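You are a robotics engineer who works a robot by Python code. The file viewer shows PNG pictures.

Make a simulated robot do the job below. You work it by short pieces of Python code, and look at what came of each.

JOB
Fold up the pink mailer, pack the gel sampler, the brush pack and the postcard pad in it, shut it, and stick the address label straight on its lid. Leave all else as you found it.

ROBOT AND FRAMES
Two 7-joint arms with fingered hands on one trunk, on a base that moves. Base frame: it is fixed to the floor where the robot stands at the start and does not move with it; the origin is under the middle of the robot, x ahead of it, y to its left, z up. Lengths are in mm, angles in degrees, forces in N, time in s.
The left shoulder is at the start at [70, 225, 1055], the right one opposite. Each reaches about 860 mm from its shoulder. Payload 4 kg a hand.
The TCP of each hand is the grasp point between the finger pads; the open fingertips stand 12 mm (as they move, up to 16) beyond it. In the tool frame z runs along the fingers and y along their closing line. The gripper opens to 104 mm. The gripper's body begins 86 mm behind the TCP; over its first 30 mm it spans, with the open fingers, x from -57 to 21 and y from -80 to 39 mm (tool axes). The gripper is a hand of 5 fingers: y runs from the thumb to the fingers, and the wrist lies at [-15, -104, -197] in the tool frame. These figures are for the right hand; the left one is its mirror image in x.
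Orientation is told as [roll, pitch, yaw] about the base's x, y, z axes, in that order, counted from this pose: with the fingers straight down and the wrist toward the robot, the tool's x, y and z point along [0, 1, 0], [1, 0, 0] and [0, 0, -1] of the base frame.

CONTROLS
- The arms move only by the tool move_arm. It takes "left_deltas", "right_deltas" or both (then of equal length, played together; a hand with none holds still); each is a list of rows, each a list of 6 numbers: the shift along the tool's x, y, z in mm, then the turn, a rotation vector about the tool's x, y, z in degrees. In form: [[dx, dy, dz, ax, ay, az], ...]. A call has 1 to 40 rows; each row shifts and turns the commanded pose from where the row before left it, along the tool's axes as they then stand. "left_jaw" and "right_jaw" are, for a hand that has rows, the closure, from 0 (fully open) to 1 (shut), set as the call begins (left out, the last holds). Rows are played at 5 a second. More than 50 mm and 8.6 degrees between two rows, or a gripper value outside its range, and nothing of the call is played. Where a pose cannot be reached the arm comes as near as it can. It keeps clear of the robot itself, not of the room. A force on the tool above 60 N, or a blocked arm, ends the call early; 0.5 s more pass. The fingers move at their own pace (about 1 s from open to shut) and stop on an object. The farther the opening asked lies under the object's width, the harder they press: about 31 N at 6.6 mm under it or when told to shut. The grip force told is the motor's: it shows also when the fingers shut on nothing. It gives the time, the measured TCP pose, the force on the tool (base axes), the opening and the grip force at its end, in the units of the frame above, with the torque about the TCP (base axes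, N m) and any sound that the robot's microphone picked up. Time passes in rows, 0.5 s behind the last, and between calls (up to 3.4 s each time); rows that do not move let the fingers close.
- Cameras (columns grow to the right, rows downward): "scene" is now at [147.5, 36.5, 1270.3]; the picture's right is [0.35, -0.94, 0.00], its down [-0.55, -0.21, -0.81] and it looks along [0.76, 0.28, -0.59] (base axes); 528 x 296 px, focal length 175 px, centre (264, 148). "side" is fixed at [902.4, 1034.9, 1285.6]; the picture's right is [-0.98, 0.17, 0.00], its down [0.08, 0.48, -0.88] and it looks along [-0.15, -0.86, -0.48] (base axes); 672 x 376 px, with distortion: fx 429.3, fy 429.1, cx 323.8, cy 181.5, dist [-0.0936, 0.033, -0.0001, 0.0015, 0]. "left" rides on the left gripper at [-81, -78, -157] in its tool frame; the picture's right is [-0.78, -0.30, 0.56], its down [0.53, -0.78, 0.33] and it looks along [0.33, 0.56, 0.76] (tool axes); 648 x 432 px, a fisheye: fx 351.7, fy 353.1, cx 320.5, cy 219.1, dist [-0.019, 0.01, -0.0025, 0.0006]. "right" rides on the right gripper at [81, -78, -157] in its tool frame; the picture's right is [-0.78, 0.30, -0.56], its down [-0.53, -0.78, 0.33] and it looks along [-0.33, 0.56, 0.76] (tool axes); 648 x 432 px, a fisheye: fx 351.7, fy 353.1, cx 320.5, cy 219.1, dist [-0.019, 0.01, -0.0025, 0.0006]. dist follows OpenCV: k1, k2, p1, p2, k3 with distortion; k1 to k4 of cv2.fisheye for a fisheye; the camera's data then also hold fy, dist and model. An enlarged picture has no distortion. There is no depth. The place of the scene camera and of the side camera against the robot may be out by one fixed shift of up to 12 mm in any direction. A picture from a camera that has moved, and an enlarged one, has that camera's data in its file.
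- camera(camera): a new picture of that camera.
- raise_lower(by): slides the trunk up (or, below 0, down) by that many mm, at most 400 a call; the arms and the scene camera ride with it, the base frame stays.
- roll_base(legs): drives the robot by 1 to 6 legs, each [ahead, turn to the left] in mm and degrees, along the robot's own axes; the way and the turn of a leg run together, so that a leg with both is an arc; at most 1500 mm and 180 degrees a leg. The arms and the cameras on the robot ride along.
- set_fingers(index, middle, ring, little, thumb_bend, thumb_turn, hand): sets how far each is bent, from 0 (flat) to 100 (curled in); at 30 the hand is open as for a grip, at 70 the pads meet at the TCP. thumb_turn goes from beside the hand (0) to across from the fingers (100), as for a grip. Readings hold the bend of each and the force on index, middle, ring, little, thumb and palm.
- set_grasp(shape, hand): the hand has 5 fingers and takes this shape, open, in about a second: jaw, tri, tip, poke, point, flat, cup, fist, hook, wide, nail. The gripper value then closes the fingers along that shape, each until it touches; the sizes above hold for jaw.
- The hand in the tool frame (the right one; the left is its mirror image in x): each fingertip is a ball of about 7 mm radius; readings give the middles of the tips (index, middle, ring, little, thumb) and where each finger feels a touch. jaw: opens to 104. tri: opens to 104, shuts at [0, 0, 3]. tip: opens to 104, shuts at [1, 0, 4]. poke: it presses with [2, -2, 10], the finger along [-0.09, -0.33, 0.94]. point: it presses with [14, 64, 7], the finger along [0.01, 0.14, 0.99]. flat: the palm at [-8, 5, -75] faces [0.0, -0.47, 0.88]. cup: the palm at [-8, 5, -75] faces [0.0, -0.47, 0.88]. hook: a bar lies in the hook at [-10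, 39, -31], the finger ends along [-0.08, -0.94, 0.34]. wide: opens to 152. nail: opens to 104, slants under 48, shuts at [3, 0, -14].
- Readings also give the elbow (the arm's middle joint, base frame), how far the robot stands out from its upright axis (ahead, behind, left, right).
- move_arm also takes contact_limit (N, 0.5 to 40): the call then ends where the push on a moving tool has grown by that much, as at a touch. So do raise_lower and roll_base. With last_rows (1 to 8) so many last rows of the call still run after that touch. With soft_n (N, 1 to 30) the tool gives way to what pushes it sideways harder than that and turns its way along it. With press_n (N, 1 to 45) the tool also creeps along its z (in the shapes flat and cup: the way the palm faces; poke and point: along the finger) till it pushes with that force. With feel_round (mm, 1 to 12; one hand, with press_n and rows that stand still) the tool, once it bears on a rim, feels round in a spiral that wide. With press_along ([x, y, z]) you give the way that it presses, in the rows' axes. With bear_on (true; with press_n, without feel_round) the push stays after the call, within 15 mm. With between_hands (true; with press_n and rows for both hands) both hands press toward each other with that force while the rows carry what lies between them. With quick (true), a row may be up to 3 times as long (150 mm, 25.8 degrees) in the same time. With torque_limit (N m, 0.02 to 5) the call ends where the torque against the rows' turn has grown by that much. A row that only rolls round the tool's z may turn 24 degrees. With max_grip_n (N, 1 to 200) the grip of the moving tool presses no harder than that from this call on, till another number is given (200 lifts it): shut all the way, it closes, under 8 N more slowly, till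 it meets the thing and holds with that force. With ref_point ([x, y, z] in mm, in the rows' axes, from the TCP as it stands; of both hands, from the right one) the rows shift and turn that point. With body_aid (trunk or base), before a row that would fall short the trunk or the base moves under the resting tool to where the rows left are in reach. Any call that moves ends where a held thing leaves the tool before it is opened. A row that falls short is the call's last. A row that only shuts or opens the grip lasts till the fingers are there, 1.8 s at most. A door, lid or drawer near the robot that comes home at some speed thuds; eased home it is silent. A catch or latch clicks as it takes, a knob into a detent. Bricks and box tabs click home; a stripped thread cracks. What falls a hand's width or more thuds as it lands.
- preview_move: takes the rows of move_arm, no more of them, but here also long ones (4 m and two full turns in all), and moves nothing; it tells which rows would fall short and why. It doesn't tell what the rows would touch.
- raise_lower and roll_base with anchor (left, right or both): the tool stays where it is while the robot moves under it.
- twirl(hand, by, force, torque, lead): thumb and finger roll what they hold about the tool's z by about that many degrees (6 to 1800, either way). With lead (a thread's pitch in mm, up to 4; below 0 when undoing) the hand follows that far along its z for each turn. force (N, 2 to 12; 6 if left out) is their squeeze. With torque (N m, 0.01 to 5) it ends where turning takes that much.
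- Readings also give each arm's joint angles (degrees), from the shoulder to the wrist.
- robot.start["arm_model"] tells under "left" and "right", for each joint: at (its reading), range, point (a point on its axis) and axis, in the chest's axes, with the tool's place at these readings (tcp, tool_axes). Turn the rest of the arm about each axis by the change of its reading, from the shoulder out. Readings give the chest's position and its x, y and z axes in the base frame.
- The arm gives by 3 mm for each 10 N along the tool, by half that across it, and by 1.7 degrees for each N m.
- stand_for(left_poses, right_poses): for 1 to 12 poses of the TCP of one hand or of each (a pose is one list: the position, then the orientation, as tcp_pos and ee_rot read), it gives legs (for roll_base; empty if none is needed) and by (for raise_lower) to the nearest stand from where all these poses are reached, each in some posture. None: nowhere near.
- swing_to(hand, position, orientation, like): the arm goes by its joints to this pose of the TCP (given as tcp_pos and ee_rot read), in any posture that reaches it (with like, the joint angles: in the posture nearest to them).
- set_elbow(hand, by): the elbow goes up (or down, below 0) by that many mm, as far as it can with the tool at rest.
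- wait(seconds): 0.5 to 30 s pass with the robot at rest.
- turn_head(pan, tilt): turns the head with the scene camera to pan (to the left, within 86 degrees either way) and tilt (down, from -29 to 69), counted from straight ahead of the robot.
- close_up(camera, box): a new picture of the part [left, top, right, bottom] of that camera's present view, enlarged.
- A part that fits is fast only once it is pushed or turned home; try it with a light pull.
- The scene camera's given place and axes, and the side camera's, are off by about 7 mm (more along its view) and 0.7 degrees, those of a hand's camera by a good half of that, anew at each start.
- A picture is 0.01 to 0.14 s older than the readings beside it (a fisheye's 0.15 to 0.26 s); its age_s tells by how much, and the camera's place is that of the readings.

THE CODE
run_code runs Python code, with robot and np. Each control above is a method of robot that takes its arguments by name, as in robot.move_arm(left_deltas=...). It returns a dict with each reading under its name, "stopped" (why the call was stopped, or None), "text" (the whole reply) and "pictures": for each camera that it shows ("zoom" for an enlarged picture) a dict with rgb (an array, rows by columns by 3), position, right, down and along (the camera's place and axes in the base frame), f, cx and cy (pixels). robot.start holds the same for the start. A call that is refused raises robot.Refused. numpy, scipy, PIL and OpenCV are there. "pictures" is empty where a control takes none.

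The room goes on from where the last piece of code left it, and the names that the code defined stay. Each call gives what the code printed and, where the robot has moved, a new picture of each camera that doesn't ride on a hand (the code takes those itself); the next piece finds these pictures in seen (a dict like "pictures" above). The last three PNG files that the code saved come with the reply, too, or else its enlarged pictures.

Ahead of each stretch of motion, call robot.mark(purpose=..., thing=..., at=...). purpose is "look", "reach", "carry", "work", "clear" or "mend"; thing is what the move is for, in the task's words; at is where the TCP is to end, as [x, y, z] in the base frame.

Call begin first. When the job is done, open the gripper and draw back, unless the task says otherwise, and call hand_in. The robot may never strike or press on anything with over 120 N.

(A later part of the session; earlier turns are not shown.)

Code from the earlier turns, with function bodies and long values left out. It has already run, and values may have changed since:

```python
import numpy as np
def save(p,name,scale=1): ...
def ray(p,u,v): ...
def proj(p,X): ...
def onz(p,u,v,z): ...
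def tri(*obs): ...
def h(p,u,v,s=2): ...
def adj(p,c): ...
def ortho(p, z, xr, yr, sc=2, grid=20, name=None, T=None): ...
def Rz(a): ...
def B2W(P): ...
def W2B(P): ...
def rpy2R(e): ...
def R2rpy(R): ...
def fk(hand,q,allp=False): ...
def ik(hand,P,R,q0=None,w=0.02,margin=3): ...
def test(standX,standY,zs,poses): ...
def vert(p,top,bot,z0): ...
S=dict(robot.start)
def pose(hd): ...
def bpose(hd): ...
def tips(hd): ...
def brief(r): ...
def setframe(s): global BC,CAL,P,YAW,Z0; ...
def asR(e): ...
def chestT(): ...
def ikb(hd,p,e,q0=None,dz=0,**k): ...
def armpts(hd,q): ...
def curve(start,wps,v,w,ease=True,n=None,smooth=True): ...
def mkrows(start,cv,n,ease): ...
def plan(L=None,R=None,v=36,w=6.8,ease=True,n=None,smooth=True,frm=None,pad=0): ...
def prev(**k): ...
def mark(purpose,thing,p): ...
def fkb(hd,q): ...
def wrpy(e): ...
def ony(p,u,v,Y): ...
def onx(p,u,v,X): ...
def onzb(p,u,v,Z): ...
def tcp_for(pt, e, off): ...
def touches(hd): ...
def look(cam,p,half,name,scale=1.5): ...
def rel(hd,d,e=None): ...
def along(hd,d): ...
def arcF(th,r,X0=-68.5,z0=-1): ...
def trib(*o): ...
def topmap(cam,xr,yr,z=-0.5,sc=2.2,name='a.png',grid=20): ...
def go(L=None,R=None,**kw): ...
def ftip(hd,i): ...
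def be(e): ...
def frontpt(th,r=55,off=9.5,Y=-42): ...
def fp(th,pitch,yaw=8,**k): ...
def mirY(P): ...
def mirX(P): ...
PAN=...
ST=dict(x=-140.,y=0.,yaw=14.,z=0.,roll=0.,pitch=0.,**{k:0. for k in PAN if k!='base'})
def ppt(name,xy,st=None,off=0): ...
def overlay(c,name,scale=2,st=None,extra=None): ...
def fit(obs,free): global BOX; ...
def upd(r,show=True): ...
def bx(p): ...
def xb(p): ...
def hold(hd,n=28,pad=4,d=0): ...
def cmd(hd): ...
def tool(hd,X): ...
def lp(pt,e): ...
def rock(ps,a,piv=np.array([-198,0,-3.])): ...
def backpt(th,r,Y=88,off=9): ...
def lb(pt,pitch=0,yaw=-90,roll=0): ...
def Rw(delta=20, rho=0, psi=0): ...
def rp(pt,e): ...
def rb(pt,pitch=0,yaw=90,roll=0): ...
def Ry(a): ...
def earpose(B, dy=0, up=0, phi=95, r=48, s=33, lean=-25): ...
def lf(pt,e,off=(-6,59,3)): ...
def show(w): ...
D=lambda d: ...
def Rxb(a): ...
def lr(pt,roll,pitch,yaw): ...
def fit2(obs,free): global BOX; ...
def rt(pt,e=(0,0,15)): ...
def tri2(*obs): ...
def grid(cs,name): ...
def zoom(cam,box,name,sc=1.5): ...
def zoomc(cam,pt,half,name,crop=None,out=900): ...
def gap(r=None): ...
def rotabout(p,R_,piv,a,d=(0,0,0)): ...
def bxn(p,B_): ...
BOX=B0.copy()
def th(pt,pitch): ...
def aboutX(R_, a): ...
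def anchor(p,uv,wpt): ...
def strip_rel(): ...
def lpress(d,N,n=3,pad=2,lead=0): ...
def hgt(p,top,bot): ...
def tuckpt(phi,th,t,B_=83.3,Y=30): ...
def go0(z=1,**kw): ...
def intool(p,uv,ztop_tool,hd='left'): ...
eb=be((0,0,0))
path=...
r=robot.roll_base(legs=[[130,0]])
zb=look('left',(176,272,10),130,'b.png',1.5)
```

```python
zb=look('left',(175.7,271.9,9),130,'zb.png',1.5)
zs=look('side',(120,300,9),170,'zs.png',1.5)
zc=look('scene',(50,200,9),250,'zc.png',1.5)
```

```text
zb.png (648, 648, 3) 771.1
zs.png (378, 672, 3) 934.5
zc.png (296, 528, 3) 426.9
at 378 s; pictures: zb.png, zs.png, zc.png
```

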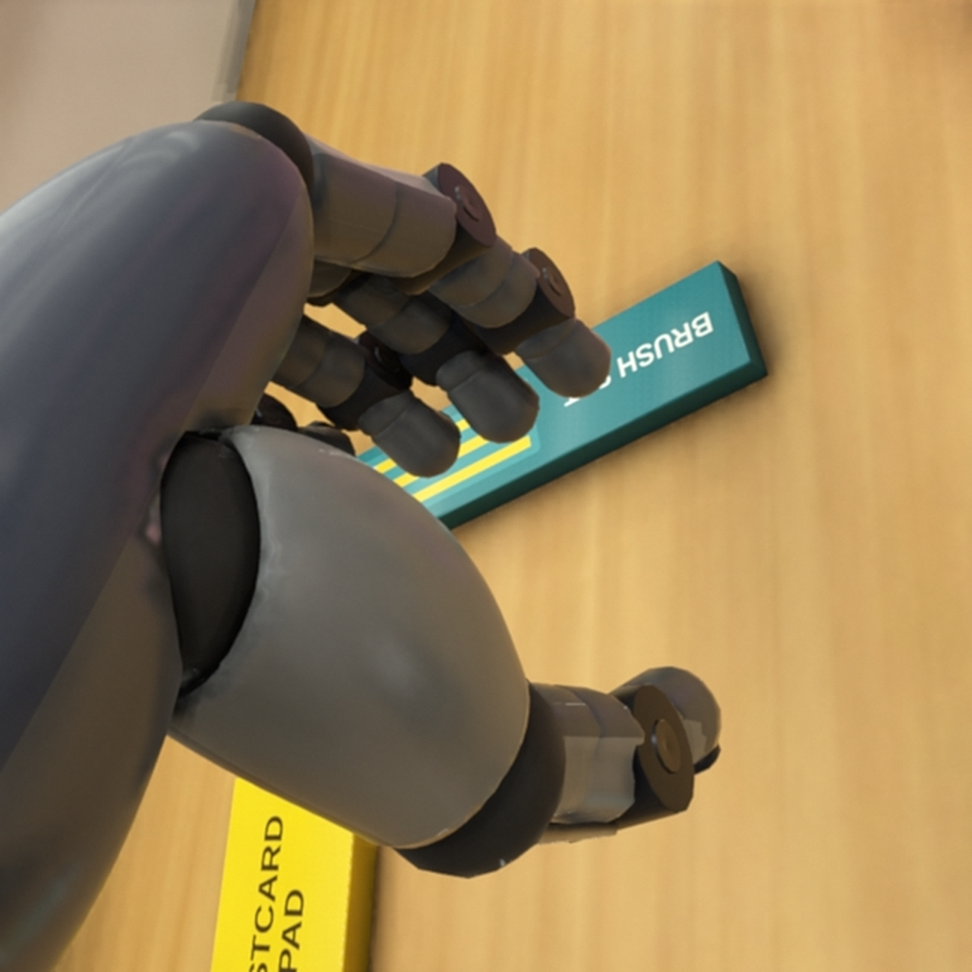

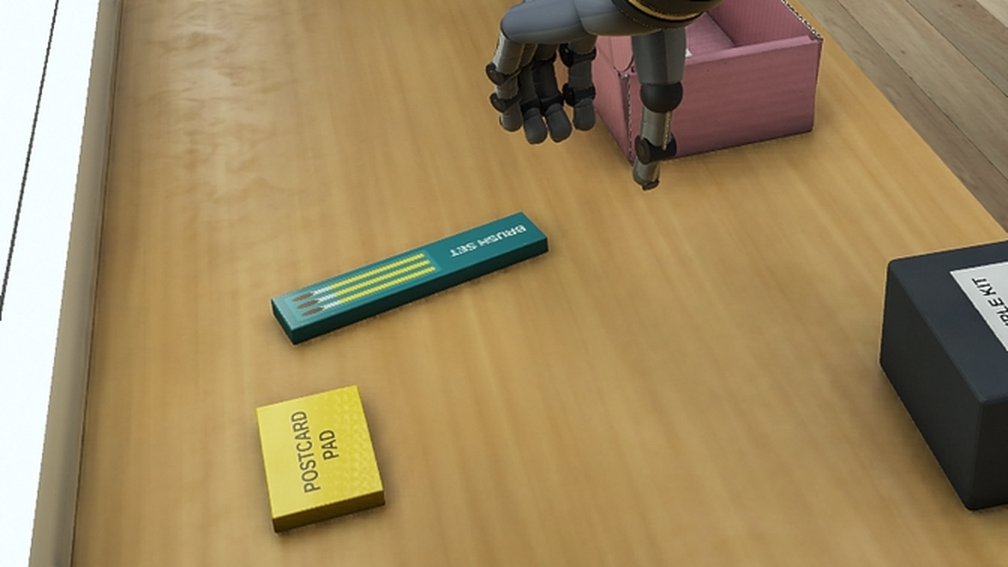

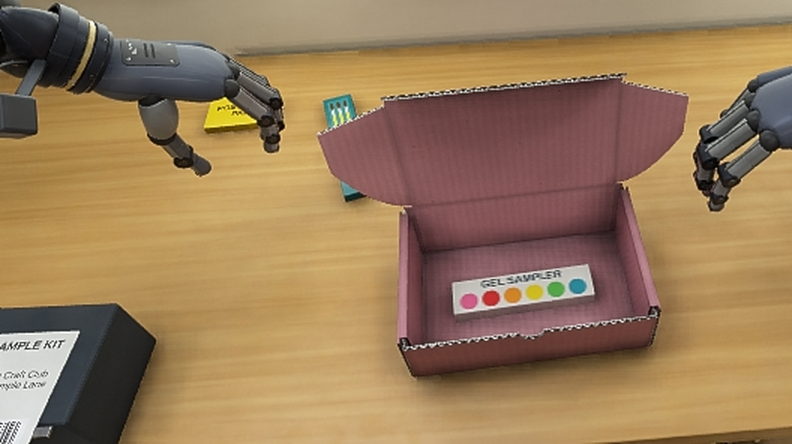

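```python
for uv in [(717,261),(752,361),(443,519),(358,457)]:
    print(uv,onzb(*h(zb,*uv,1.5),9.5).round(1))
print('bottom',onzb(*h(zb,768,373,1.5),-3).round(1), onzb(*h(zb,450,529,1.5),-3).round(1))
for uv in [(522,211),(548,237),(293,331),(270,297)]:
    print('side',uv,onzb(*h(zs,*uv,1.5),9.5).round(1))
print('tri',tri2(h(zb,717,261,1.5),h(zs,522,211,1.5)),tri2(h(zb,752,361,1.5),h(zs,548,237,1.5)))
print({k:PAN[k] for k in ['lid','dL','tuck','B','F']})
print(S['left_joint angles'])
```

```text
(717, 261) [100.9 226.2   9.5]
(752, 361) [ 90.4 259.4   9.5]
(443, 519) [197.1 291.3   9.5]
(358, 457) [238.4 265.5   9.5]
bottom [ 91.8 258.2  -3. ] [205.  290.7  -3. ]
side (522, 211) [ 99.5 231.3   9.5]
side (548, 237) [ 89.6 265.2   9.5]
side (293, 331) [250.6 313.3   9.5]
side (270, 297) [261.7 276.4   9.5]
tri (array([ 99.95, 227.05,   8.33]), [1.8, 1.8]) (array([ 89.89, 259.75,   7.27]), [1.8, 1.8])
{'lid': ('B', (142.5, 0), (0, -1, 0), [(142.5, -102), (276, -102), (276, 102), (142.5, 102)]), 'dL': ('lid', (0, 102), (1, 0, 0), [(144, 102), (146, 114), (152, 126), (162, 137), (178, 150), (200, 165), (246, 165), (270, 102)]), 'tuck': ('lid', (276, 0), (0, -1, 0), [(276, -97), (328, -97), (340, -90), (344, -80), (344, 80), (340, 90), (328, 97), (276, 97)]), 'B': ('base', (69, 0), (0, -1, 0), [(69, -110), (142, -110), (142, 110), (69, 110)]), 'F': ('base', (-69, 0), (0, 1, 0), [(-69, -110), (-142, -110), (-142, -11), (-131, 0), (-142, 11), (-142, 110), (-69, 110)])}
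[61.9, 56.0, -63.1, 83.7, 104.3, -63.2, -50.5]
at 378 s; pictures: none, as the robot has not moved
```

```python
BR=np.array([175.5,267.3,8.7])
wp=[((150,280,75),(0,-1,-73)),(BR+[0,0,22],(0,0,-74))]
prev(L=wp+[(BR,(0,0,-74))])
for p,e in [(BR,(0,0,-74)),((245,408,8),(0,0,2.9)),((245,408,8),(0,-8,2.9)),((245,408,8),(0,0,-87))]:
    print(p,e,ikb('left',np.array(p,float),e))
```

```text
6 rows: every row is in reach
left fingertips at the last pose, as now bent (base frame): [[946.0, 278.0, 766.0], [962.0, 285.0, 766.0], [977.0, 290.0, 769.0], [991.0, 295.0, 782.0], [926.0, 340.0, 767.0]]
[175.5 267.3   8.7] (0, 0, -74) (array([ 67.24,  19.38, -65.61,  26.72, 103.16, -67.58, -79.86]), np.float64(0.03815789288606381), np.float64(0.011854342597367735))
(245, 408, 8) (0, 0, 2.9) (array([ 66.72,  29.14, -73.16,  36.85,  64.78, -40.67,  14.66]), np.float64(0.006571543858488784), np.float64(0.006750714066743562))
(245, 408, 8) (0, -8, 2.9) (array([ 57.44,  32.75, -58.71,  48.26,  46.4 , -37.66,  22.07]), np.float64(0.009573795980839643), np.float64(0.009531066859307121))
(245, 408, 8) (0, 0, -87) (array([  72.52,   20.17,  -66.49,    7.18,  106.79,  -70.02, -109.48]), np.float64(50.370869392537244), np.float64(15.295215601277956))
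at 378 s; pictures: scene, side
```

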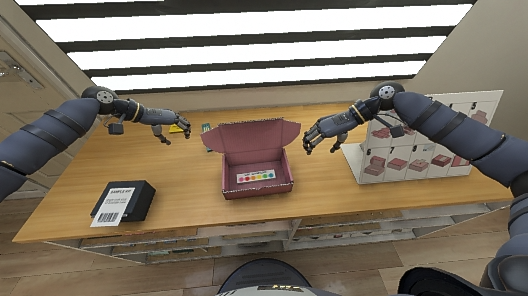

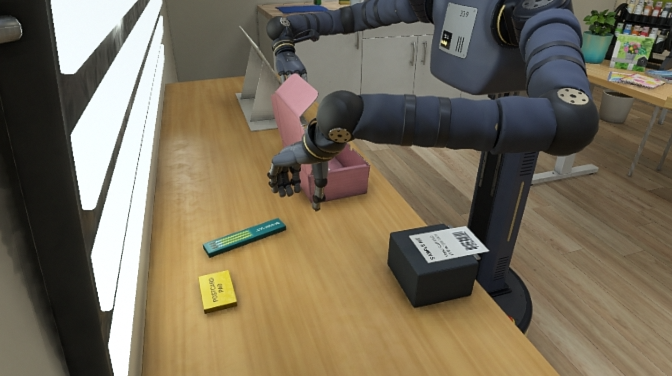

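```python
BR=np.array([175.5,267.3,10.6])
mark('reach','brush pack',BR)
r=go(L=[((150,280,75),(0,-1,-73)),(BR+[-1,0.3,25],(0,0,-74)),(BR,(0,0,-74))],n=8)
print(tips('left').round(1))
zb=look('left',(175.7,267,9),70,'zb.png',1.5)
zs=look('side',(175,267,9),110,'zs.png',1.5)
```

```text
t 380.1 stopped: None {}
  L [174.7 267.    9. ] [ -0.3  -0.2 -74. ] F [-0.8  0.4 -0.3] w 49.4 ff [0.0, 0.0, 0.1, 0.0, 0.0, 0.0] q [ 66  20 -63  29 101 -68 -79]
  R [ -45.1 -150.2  135. ] [ 0.1 -9.1 93.1] F [ 0.6 -1.1  0.2] w 66.9 ff [0.1, 0.0, 0.0, 0.0, 0.0, 0.0] q [ 55  61 -58 100 115 -71 -65]
  >> ["left joints allow a turn about the tool's z of: [0.0, -160.0]"]
[[177.2 233.9   5.3]
 [194.2 239.4   4.9]
 [210.1 243.1   8.1]
 [224.2 245.7  21.4]
 [166.  298.9   6.1]]
zb.png (648, 648, 3) 753.4
zs.png (378, 672, 3) 1491.5
at 380 s; pictures: scene, side, zb.png, zs.png
```

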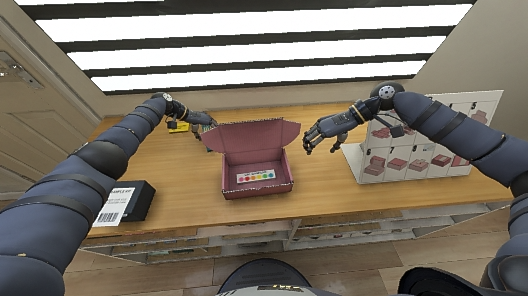

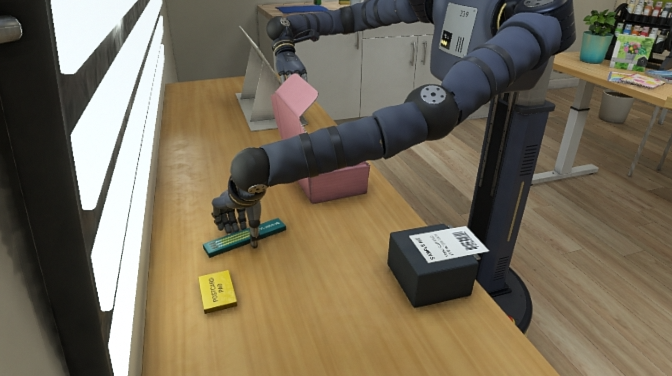

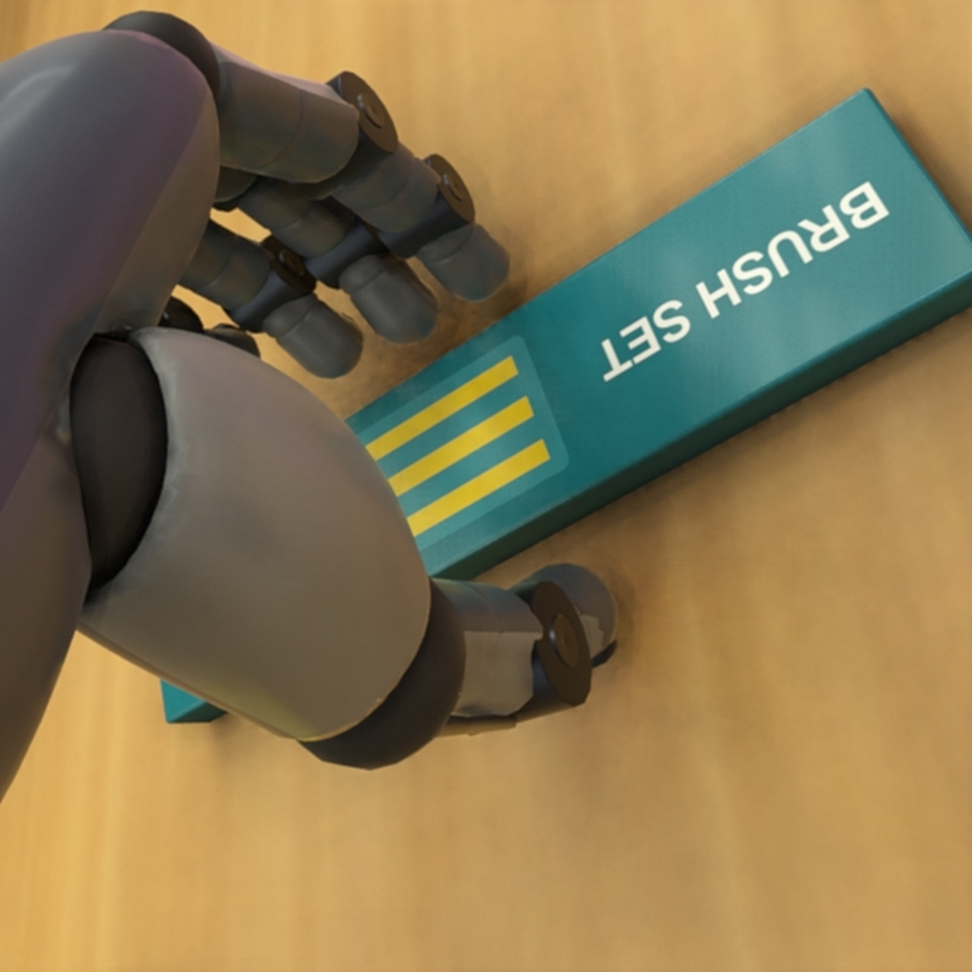

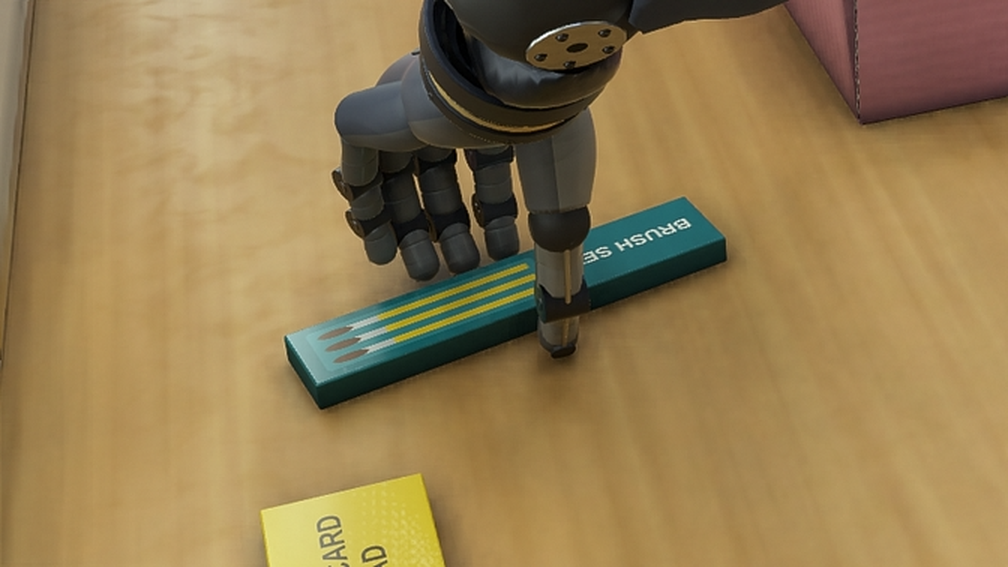

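```python
p,Rr=bpose('left')
r=robot.move_arm(left_deltas=[[0]*6]*2,left_jaw=0.70); upd(r)
print(tips('left').round(1))
zb=look('left',(175.7,267,9),70,'zb.png',1.5)
```

```text
t 381.6 stopped: None {}
  L [174.7 267.3   9.2] [ -0.2  -0.1 -74. ] F [-0.2  0.7  0.3] w 32.2 ff [5.6, 2.0, 2.0, 0.0, 9.7, 0.1] q [ 66  20 -63  29 101 -68 -78]
  R [ -45.2 -150.1  134.9] [ 0.1 -9.1 93.1] F [ 0.  -0.5  0.6] w 66.9 ff [0.1, 0.0, 0.1, 0.0, 0.0, 0.1] q [ 55  61 -58 100 115 -71 -65]
[[174.9 245.6   5.4]
 [191.  249.6   5.7]
 [206.5 255.5   8.4]
 [220.2 260.6  21.1]
 [167.2 291.8   7. ]]
zb.png (648, 648, 3) 754.7
at 382 s; pictures: scene, side, zb.png
```

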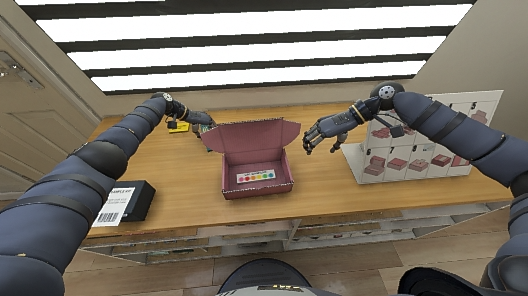

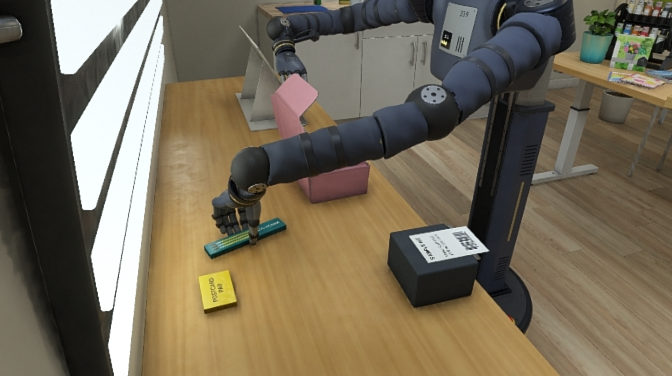

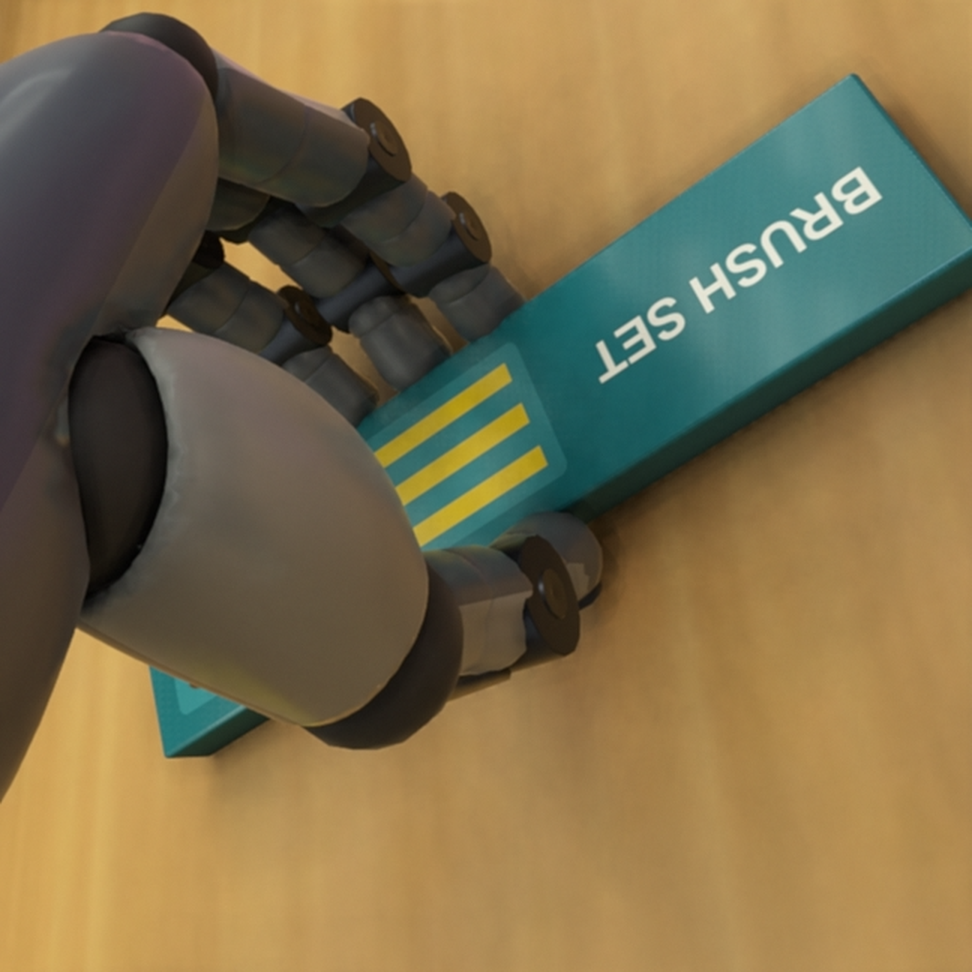

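```python
p,Rr=bpose('left')
c1=onzb(*h(zb,853,73,1.5),9.5); c2=onzb(*h(zb,165,757,1.5),9.5); c3=onzb(*h(zb,357,432,1.5),9.5)
print(c1,c2,c3,(c1+c2)/2,np.degrees(np.arctan2(*(c3-c1)[[1,0]])))
cen=(c1+c2)/2; off=Rr.T@(cen-p); print('centre in tool',off)
ang=np.degrees(np.arctan2(*(c3-c1)[[1,0]])); dyaw=ang-(-74+90); print(dyaw)
wp=[(p+[0,2,28],Rr),((130,310,85),(0,0,-58)),((20,330,115),(0,0,-22)),((-58,290,118),(0,0,0)),(bx((-12,120,116)),be((0,0,-dyaw))),(bx((-2,20,108)),be((0,0,-dyaw)))]
prev(L=wp)
```

```text
[103.29 225.9    9.5 ] [247.68 311.46   9.5 ] [201.67 261.32   9.5 ] [175.49 268.68   9.5 ] 19.79918282706992
centre in tool [ 1.1  -1.13 -0.29]
3.79918282706992
18 rows: every row is in reach
left fingertips at the last pose, as now bent (base frame): [[756.0, 94.0, 866.0], [754.0, 110.0, 867.0], [751.0, 127.0, 869.0], [748.0, 141.0, 882.0], [710.0, 93.0, 867.0]]
at 382 s; pictures: scene, side
```

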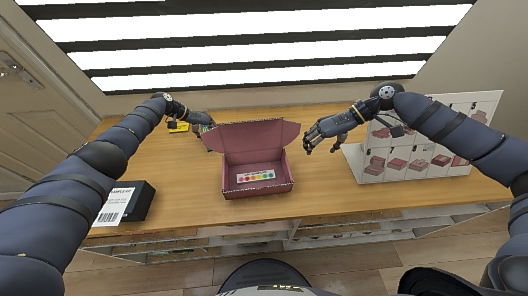

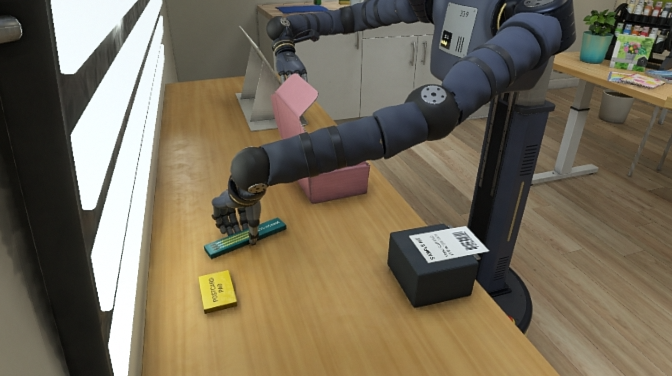

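```python
mark('carry','brush pack',bx((5,0,29)))
wp=[(p+[0,3,28],Rr),((130,316,85),(0,0,-58)),((20,338,115),(0,0,-22)),((-58,290,118),(0,0,-2)),(bx((-12,120,116)),be((0,0,-dyaw))),(bx((-1,5,104)),be((0,0,-dyaw)))]
r=go(L=wp,n=20)
zb=look('left',bx((5,0,50)),130,'zb.png',1.5)
zc=look('scene',bx((0,0,50)),110,'zc.png',1.5)
zs=look('side',bx((0,0,70)),130,'zs.png',1.5)
```

```text
t 386.2 stopped: None {}
  L [-56.2  69.3 103.3] [-0.1 -0.2 -0.5] F [0.3 0.5 0.5] w 30.9 ff [1.2, 0.7, 0.1, 0.0, 1.9, 0.1] q [  60   21  -79  120   27 -102   84]
  R [ -45.3 -150.   135.1] [ 0.1 -9.1 93.1] F [-0.1  0.1  0.8] w 66.9 ff [0.1, 0.0, 0.1, 0.0, 0.0, 0.1] q [ 55  61 -58 100 115 -71 -65]
  >> ["left joints allow a turn about the tool's z of: [250.0, -80.0]"]
zb.png (648, 648, 3) 434.1
zc.png (296, 528, 3) 826.5
zs.png (378, 672, 3) 1536.6
at 386 s; pictures: scene, side, zb.png, zc.png, zs.png
```

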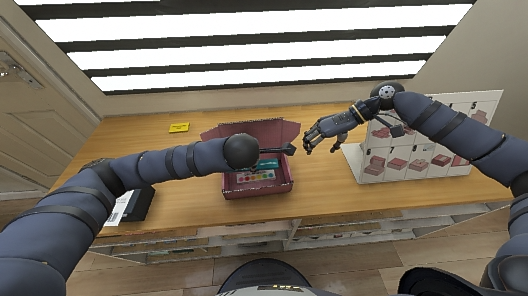

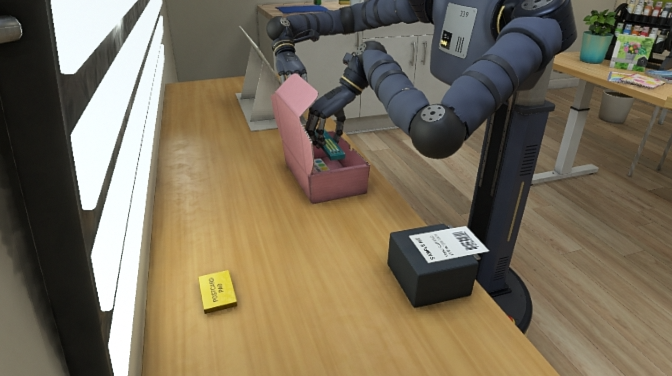

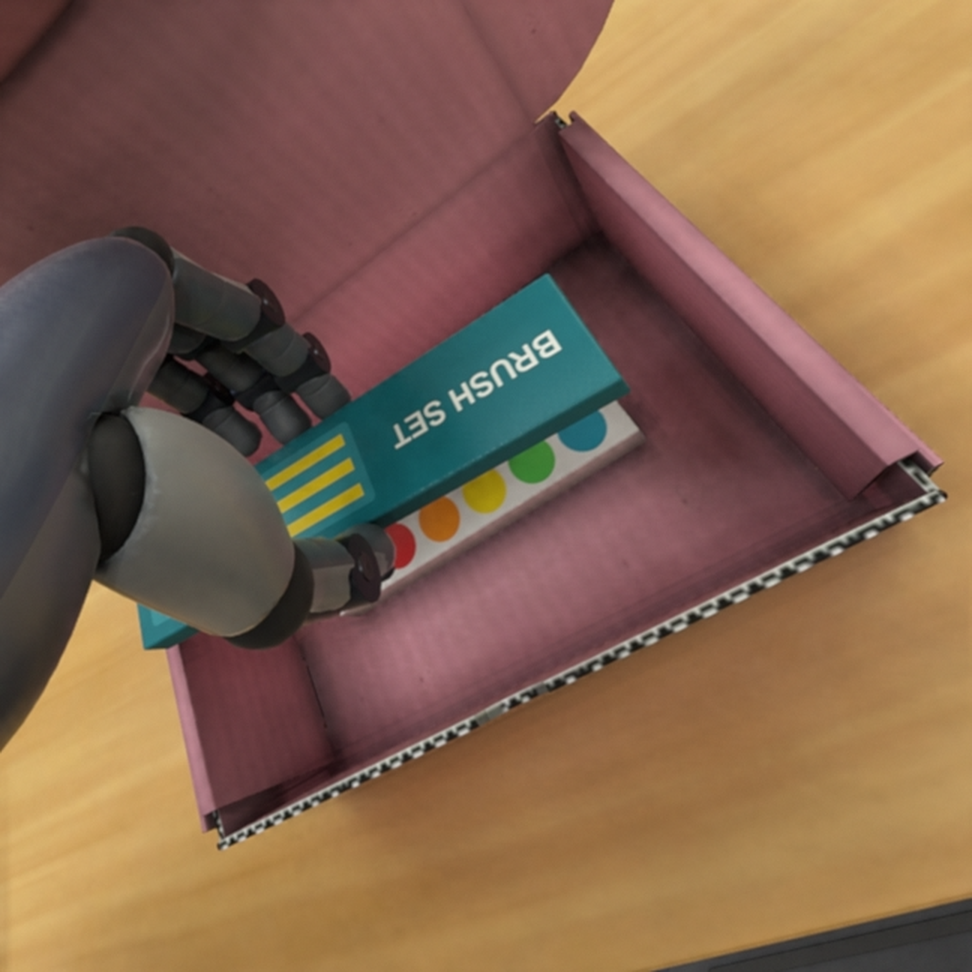

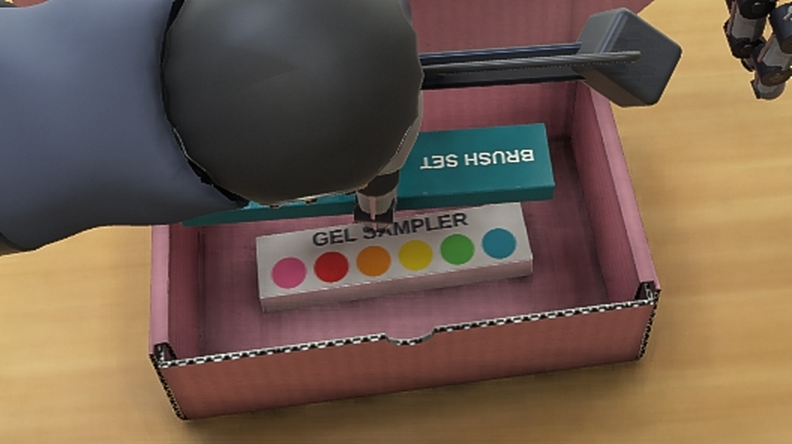

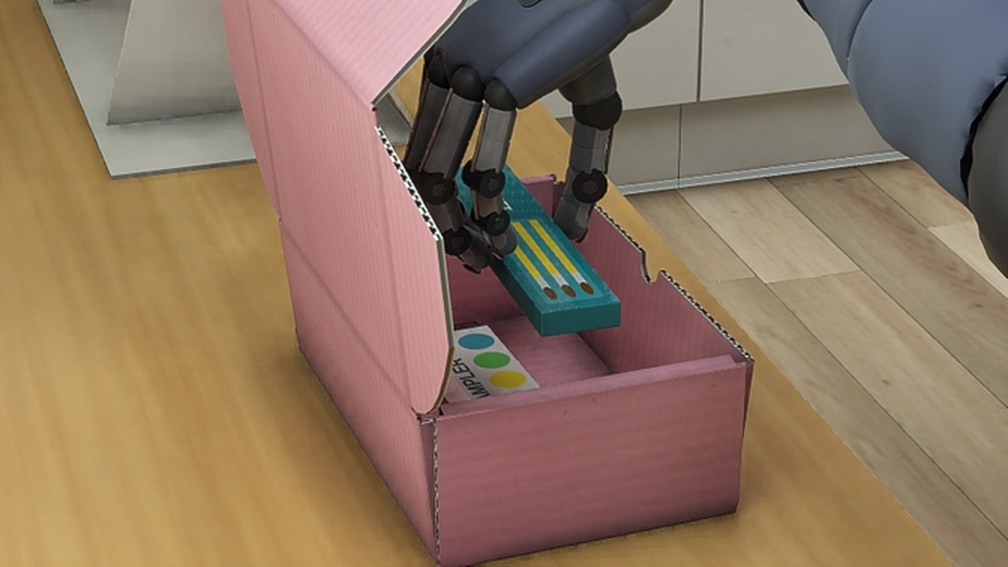

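```python
p,Rr=bpose('left')
zt=p[2]+0.3
b1=onzb(*h(zb,548,275,1.5),zt); b2=onzb(*h(zb,623,380,1.5),zt); b3=onzb(*h(zb,144,648,1.5),zt)
print(xb(b1).round(1),xb(b2).round(1),xb(b3).round(1),'centre',xb((b1+b3)/2).round(1),'tcp',xb(p).round(1))
d=xb(b3)-xb(b2); print('brush ang',np.degrees(np.arctan2(d[1],d[0])),np.linalg.norm(d))
g1=onzb(*h(zb,639,430,1.5),15.5); g2=onzb(*h(zb,390,577,1.5),15.5)
print('gel front top edge',xb(g1).round(1),xb(g2).round(1))
for uv in [(257,236),(259,299),(531,259),(523,205)]: print(xb(onzb(*h(zc,*uv,1.5),15.5)).round(1))
for uv in [(221,846),(944,496)]: print('F corners',xb(onzb(*h(zb,*uv,1.5),71.5)).round(1))
```

```text
[  9.5 -76.  103.6] [-24.9 -74.2 103.6] [-14.6  88.3 103.6] centre [ -2.6   6.2 103.6] tcp [ -2.6   5.3 103.3]
brush ang 86.37754695698473 162.81471588432095
gel front top edge [-11.4 -69.6  15.5] [-9.9 40.2 15.5]
[23.1 71.5 15.5]
[-13.4  72.1  15.5]
[-10.9 -66.6  15.5]
[ 21.4 -68.3  15.5]
F corners [-69.2 104.6  71.5]
F corners [ -71.5 -110.5   71.5]
at 386 s; pictures: none, as the robot has not moved
```

```python
e=be((0,0,-0.8))
r=go(L=[(bx((3,-1,70)),e),(bx((6.5,-2,40)),e),(bx((6.5,-2,28.3)),e)],n=7)
zb=look('left',bx((5,0,25)),110,'zb.png',1.5)
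zc=look('scene',bx((0,0,30)),110,'zc.png',1.5)
```

```text
t 387.9 stopped: None {}
  L [-45.2  62.1  29.7] [-0.1  0.2  2.6] F [-0.3  0.8  2.2] w 31.4 ff [1.3, 0.8, 0.0, 0.0, 2.1, 0.1] q [ 54  19 -84 111  19 -95  88]
  R [ -45.4 -150.1  135.1] [ 0.1 -9.1 93.1] F [-0.3  0.5  0.1] w 66.9 ff [0.0, 0.0, 0.1, 0.0, 0.0, 0.0] q [ 55  61 -58 100 115 -71 -66]
  >> ["left joints allow a turn about the tool's z of: [240.0, -90.0]"]
zb.png (648, 648, 3) 436.6
zc.png (296, 528, 3) 851.0
at 388 s; pictures: scene, side, zb.png, zc.png
```

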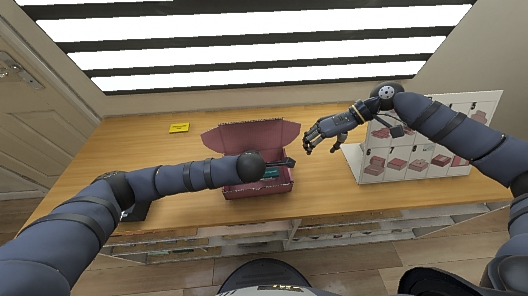

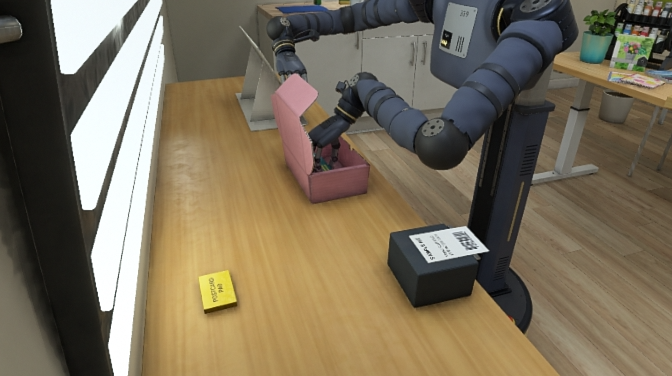

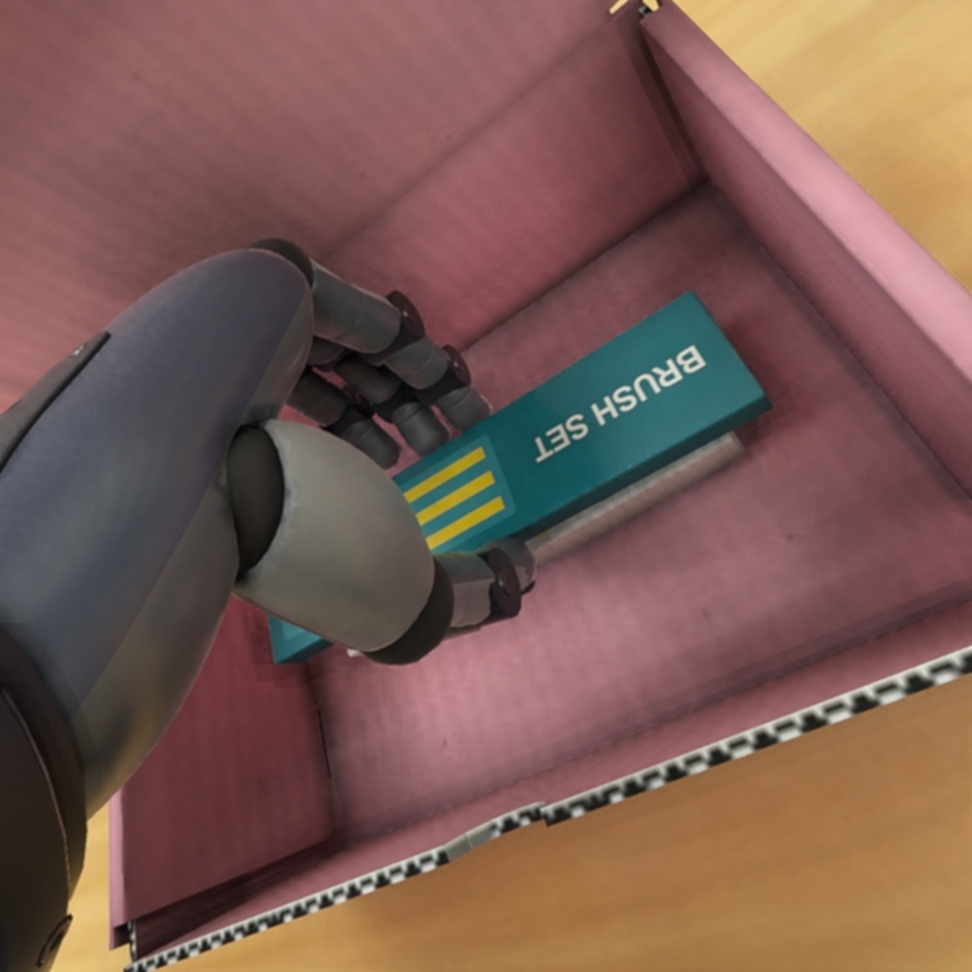

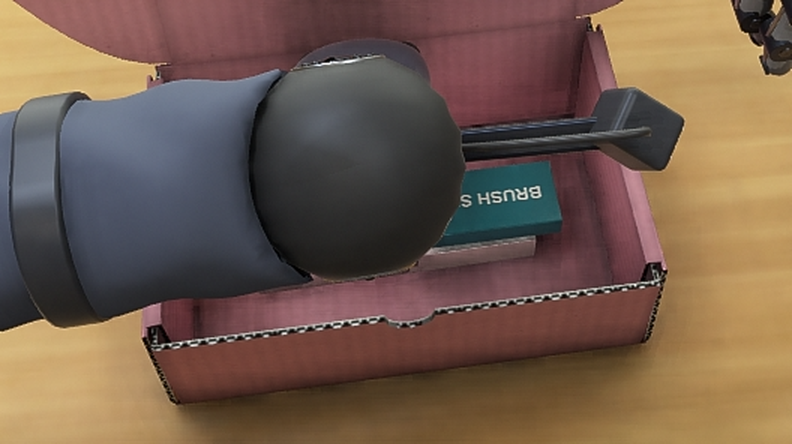

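```python
p,Rr=bpose('left')
mark('clear','brush pack',bx((-12,120,116)))
r=go0(z=3,L=[(p+[-2,0,35],Rr),(bx((-5,15,108)),be((0,0,0))),(bx((-12,120,118)),be((0,0,0))),((-50,285,118),(0,0,3))],left_jaw=0.52,n=10)
mark('reach','postcard pad',(245,408,9))
r=go(L=[((40,365,108),(0,0,3)),((150,400,85),(0,0,3)),((215,408,62),(0,0,3))],left_jaw=0.32,n=9)
zb=look('left',(245,410,7),110,'zb.png',1.5)
zc=look('scene',bx((0,0,30)),110,'zc.png',1.5)
```

```text
t 391.8 stopped: None {}
  L [-50.7 284.4 117.9] [-0.1 -0.1  3. ] F [-0.3  0.1 -0.4] w 49.9 ff [0.0, 0.0, 0.0, 0.0, 0.0, 0.0] q [ 57  62 -70 134  38 -81  73]
  R [ -45.2 -150.   135.3] [-0.1 -9.2 93. ] F [ 0.5 -1.   0.4] w 66.9 ff [0.0, 0.0, 0.0, 0.1, 0.0, 0.0] q [ 55  61 -58 101 115 -71 -65]
t 394.1 stopped: None {}
  L [214.2 408.2  62.9] [-0.1 -0.1  3.1] F [0.6 0.  0.2] w 72.3 ff [0.0, 0.0, 0.0, 0.1, 0.1, 0.1] q [ 66  40 -68  60  56 -51  26]
  R [ -45.1 -150.2  134.8] [ 0.  -9.1 93.2] F [-0.   0.4 -0.1] w 66.9 ff [0.0, 0.1, 0.0, 0.1, 0.0, 0.0] q [ 55  61 -58 100 115 -71 -65]
  >> ["left joints allow a turn about the tool's z of: [50.0, -80.0]"]
zb.png (648, 648, 3) 595.1
zc.png (296, 528, 3) 849.6
at 394 s; pictures: scene, side, zb.png, zc.png
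```

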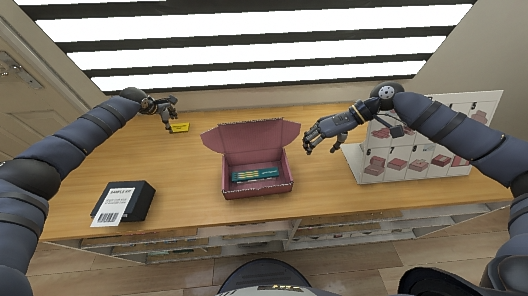

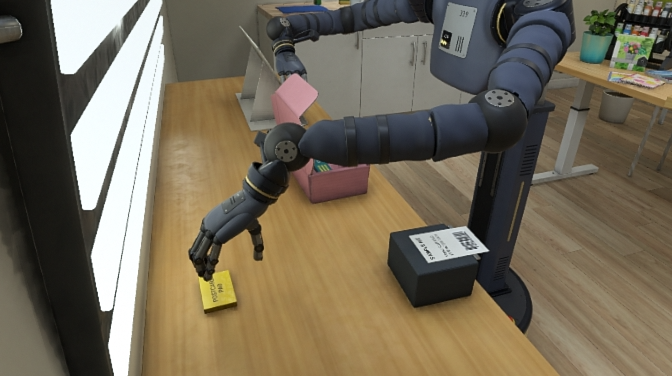

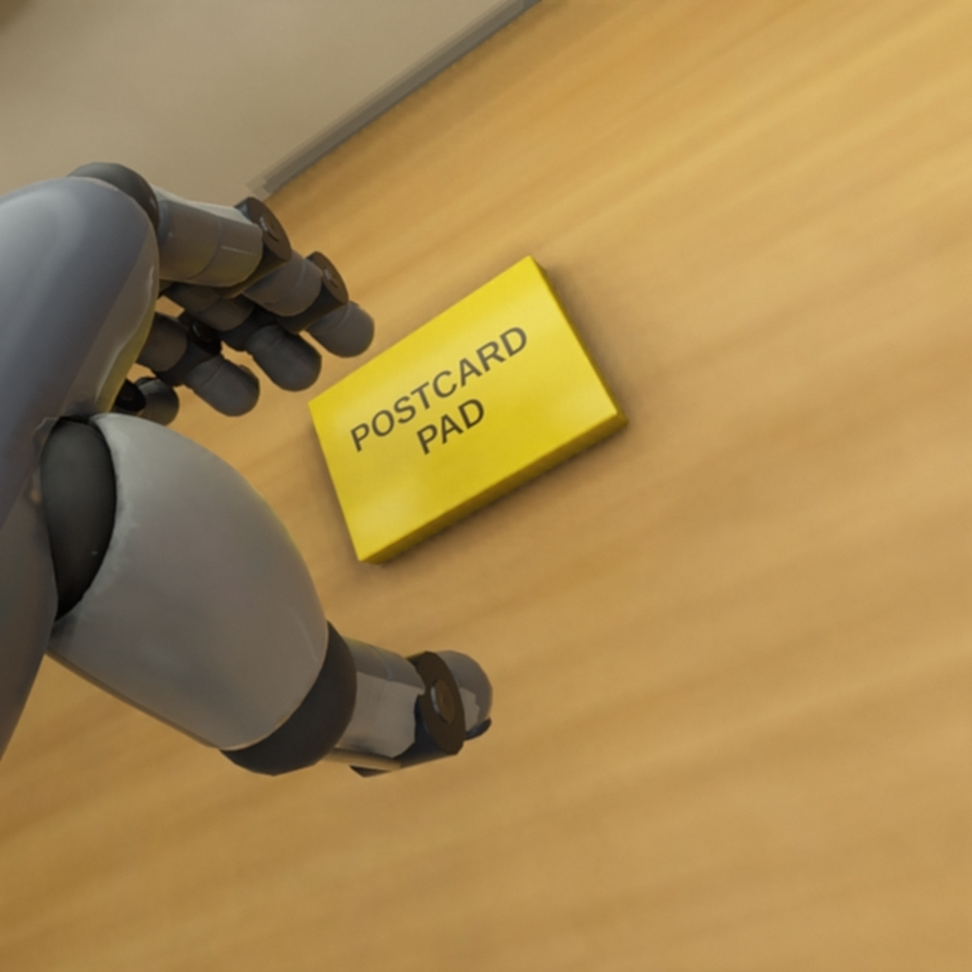

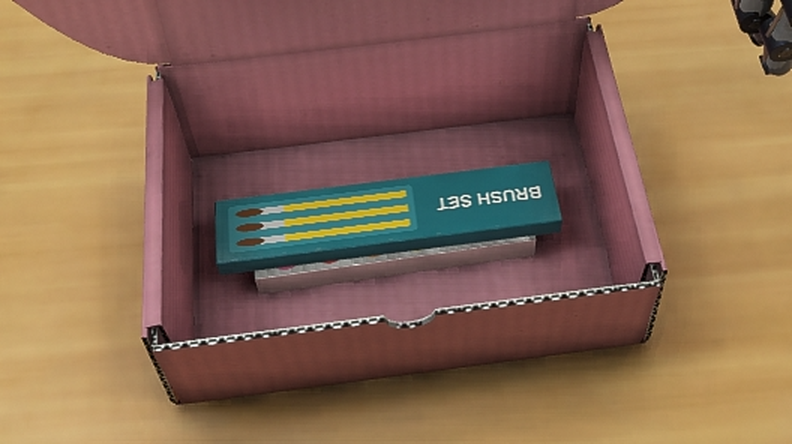

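```python
cs=[onzb(*h(zb,*uv,1.5),7.5) for uv in [(529,256),(619,412),(360,560),(308,403)]]
print(np.round(cs,1),np.mean(cs,0)); d=(cs[3]-cs[0]+cs[2]-cs[1])/2; print(np.degrees(np.arctan2(d[1],d[0])),np.linalg.norm(d),np.linalg.norm(cs[0]-cs[1]))
print('bottom',onzb(*h(zb,627,423,1.5),-3),onzb(*h(zb,381,562,1.5),-3))
bs=[xb(onzb(*h(zc,*uv,1.5),28.5)) for uv in [(215,202),(218,263),(562,219),(548,161)]]
print(np.round(bs,1),np.mean(bs,0))
```

```text
[[281.3 367.4   7.5]
 [228.  363.7   7.5]
 [223.8 446.6   7.5]
 [277.1 449.8   7.5]] [252.54 406.88   7.5 ]
92.8664778397592 82.79478658514334 53.4190728248879
bottom [228.48 365.08  -3.  ] [224.41 446.11  -3.  ]
[[ 25.5  88.   28.5]
 [ -8.8  87.4  28.5]
 [ -9.1 -80.7  28.5]
 [ 25.  -80.3  28.5]] [ 8.16  3.59 28.5 ]
at 394 s; pictures: none, as the robot has not moved
```

```python
PD=np.array([251,405.5,9.3])
mark('reach','postcard pad',PD)
r=go(L=[(PD+[-4,0,26],(0,0,2.9)),(PD,(0,0,2.9))],n=5)
print(tips('left').round(1))
zb=look('left',(251,407,7),75,'zb.png',1.5)
zs=look('side',(251,407,7),90,'zs.png',1.5)
```

```text
t 395.7 stopped: None {}
  L [249.4 408.2   9.3] [0.4 0.1 2.8] F [-0.8  0.2  0. ] w 72.3 ff [0.0, 0.0, 0.0, 0.1, 0.0, 0.0] q [ 65  27 -66  34  60 -42  12]
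  R [ -45.4 -150.   135.1] [ 0.  -9.1 93.2] F [ 0.1 -0.2 -0.2] w 66.9 ff [0.0, 0.0, 0.0, 0.1, 0.1, 0.0] q [ 55  61 -58 100 115 -71 -66]
  >> ["left joints allow a turn about the tool's z of: [10.0, -50.0]"]
[[291.3 404.8   5. ]
 [291.1 420.8   4.8]
 [290.5 437.6   9.1]
 [291.8 453.   22.8]
 [205.8 406.4   7. ]]
zb.png (648, 648, 3) 700.3
zs.png (378, 672, 3) 1554.8
at 396 s; pictures: scene, side, zb.png, zs.png
```

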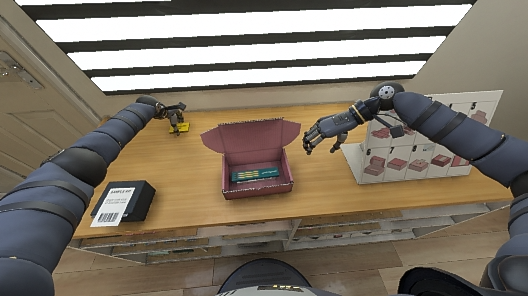

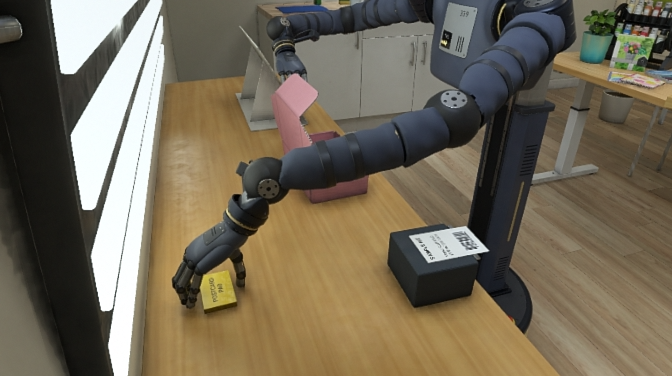

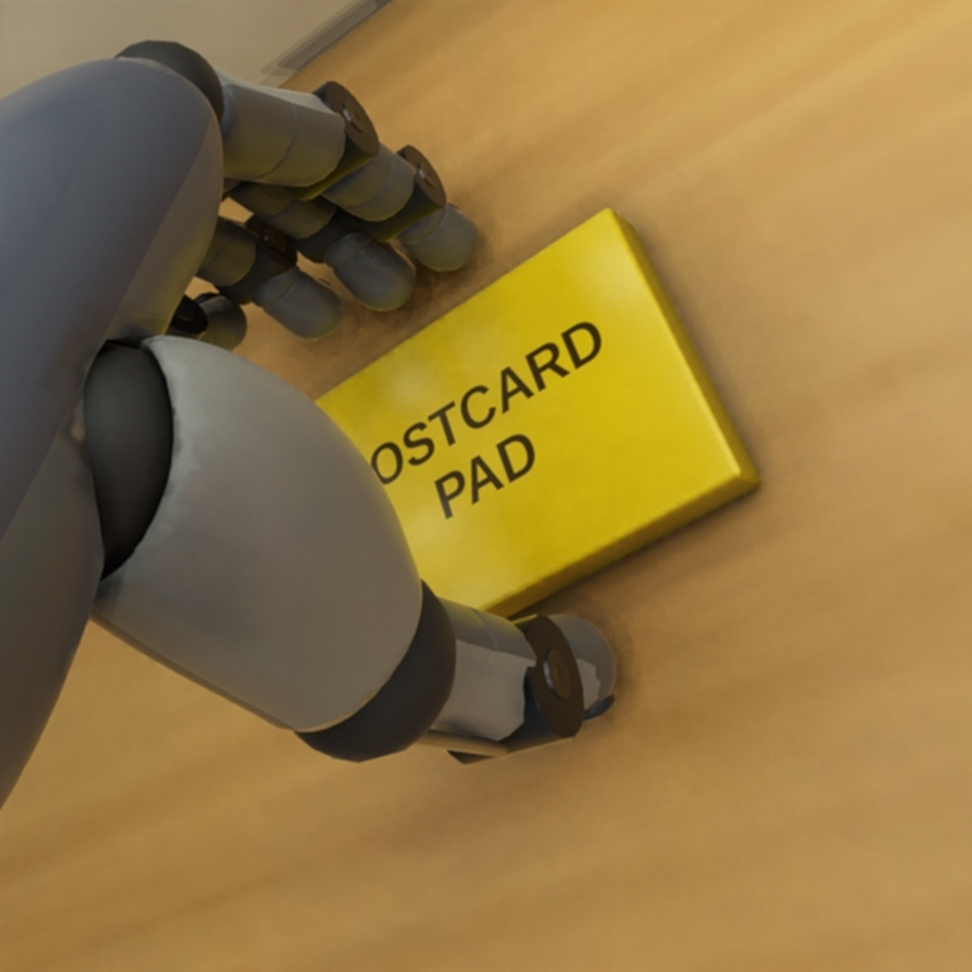

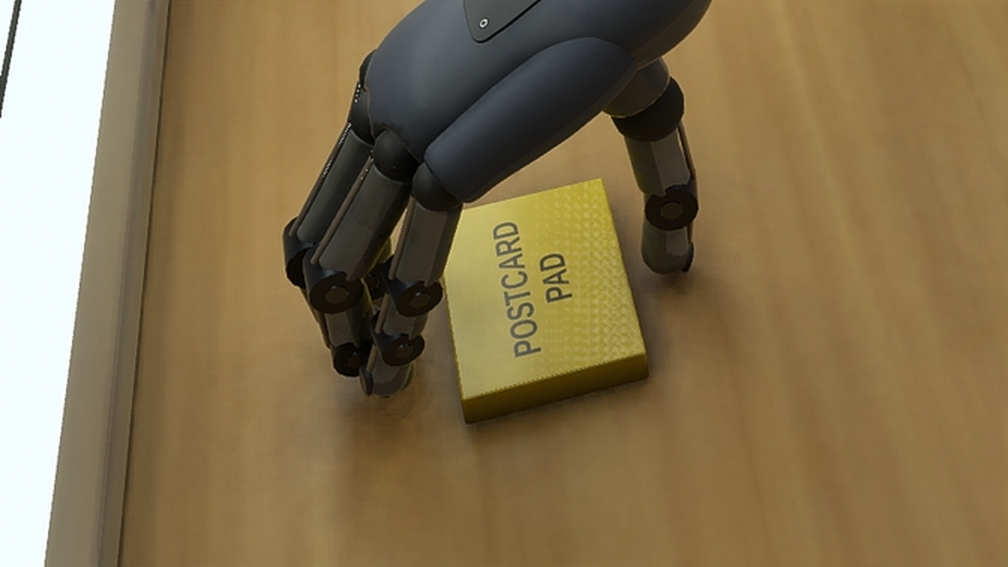

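```python
p,Rr=bpose('left')
r=go(L=[(p+[1,0,-1.6],(0,0,2.9))],n=1,pad=1,left_jaw=0.525)
print(tips('left').round(1))
zb=look('left',(251,407,7),75,'zb.png',1.5)
```

```text
t 396.5 stopped: None {}
  L [253.  406.9   8.1] [-0.2 -0.1  2.8] F [ 0.8 -0.1  2.1] w 51.4 ff [6.3, 2.0, 1.6, 0.1, 8.1, 0.0] q [ 66  26 -66  33  61 -42  10]
  R [ -45.5 -150.3  135. ] [ 0.  -9.1 93.2] F [-0.6 -0.5 -0.4] w 66.9 ff [0.1, 0.1, 0.1, 0.0, 0.1, 0.0] q [ 55  61 -58 100 115 -71 -66]
  >> ["left joints allow a turn about the tool's z of: [10.0, -40.0]"]
[[286.5 402.1   4.7]
 [284.8 419.3   4.5]
 [284.1 436.2   8.1]
 [283.5 449.7  20. ]
 [220.8 405.    5.2]]
zb.png (648, 648, 3) 681.9
at 396 s; pictures: scene, side, zb.png
```

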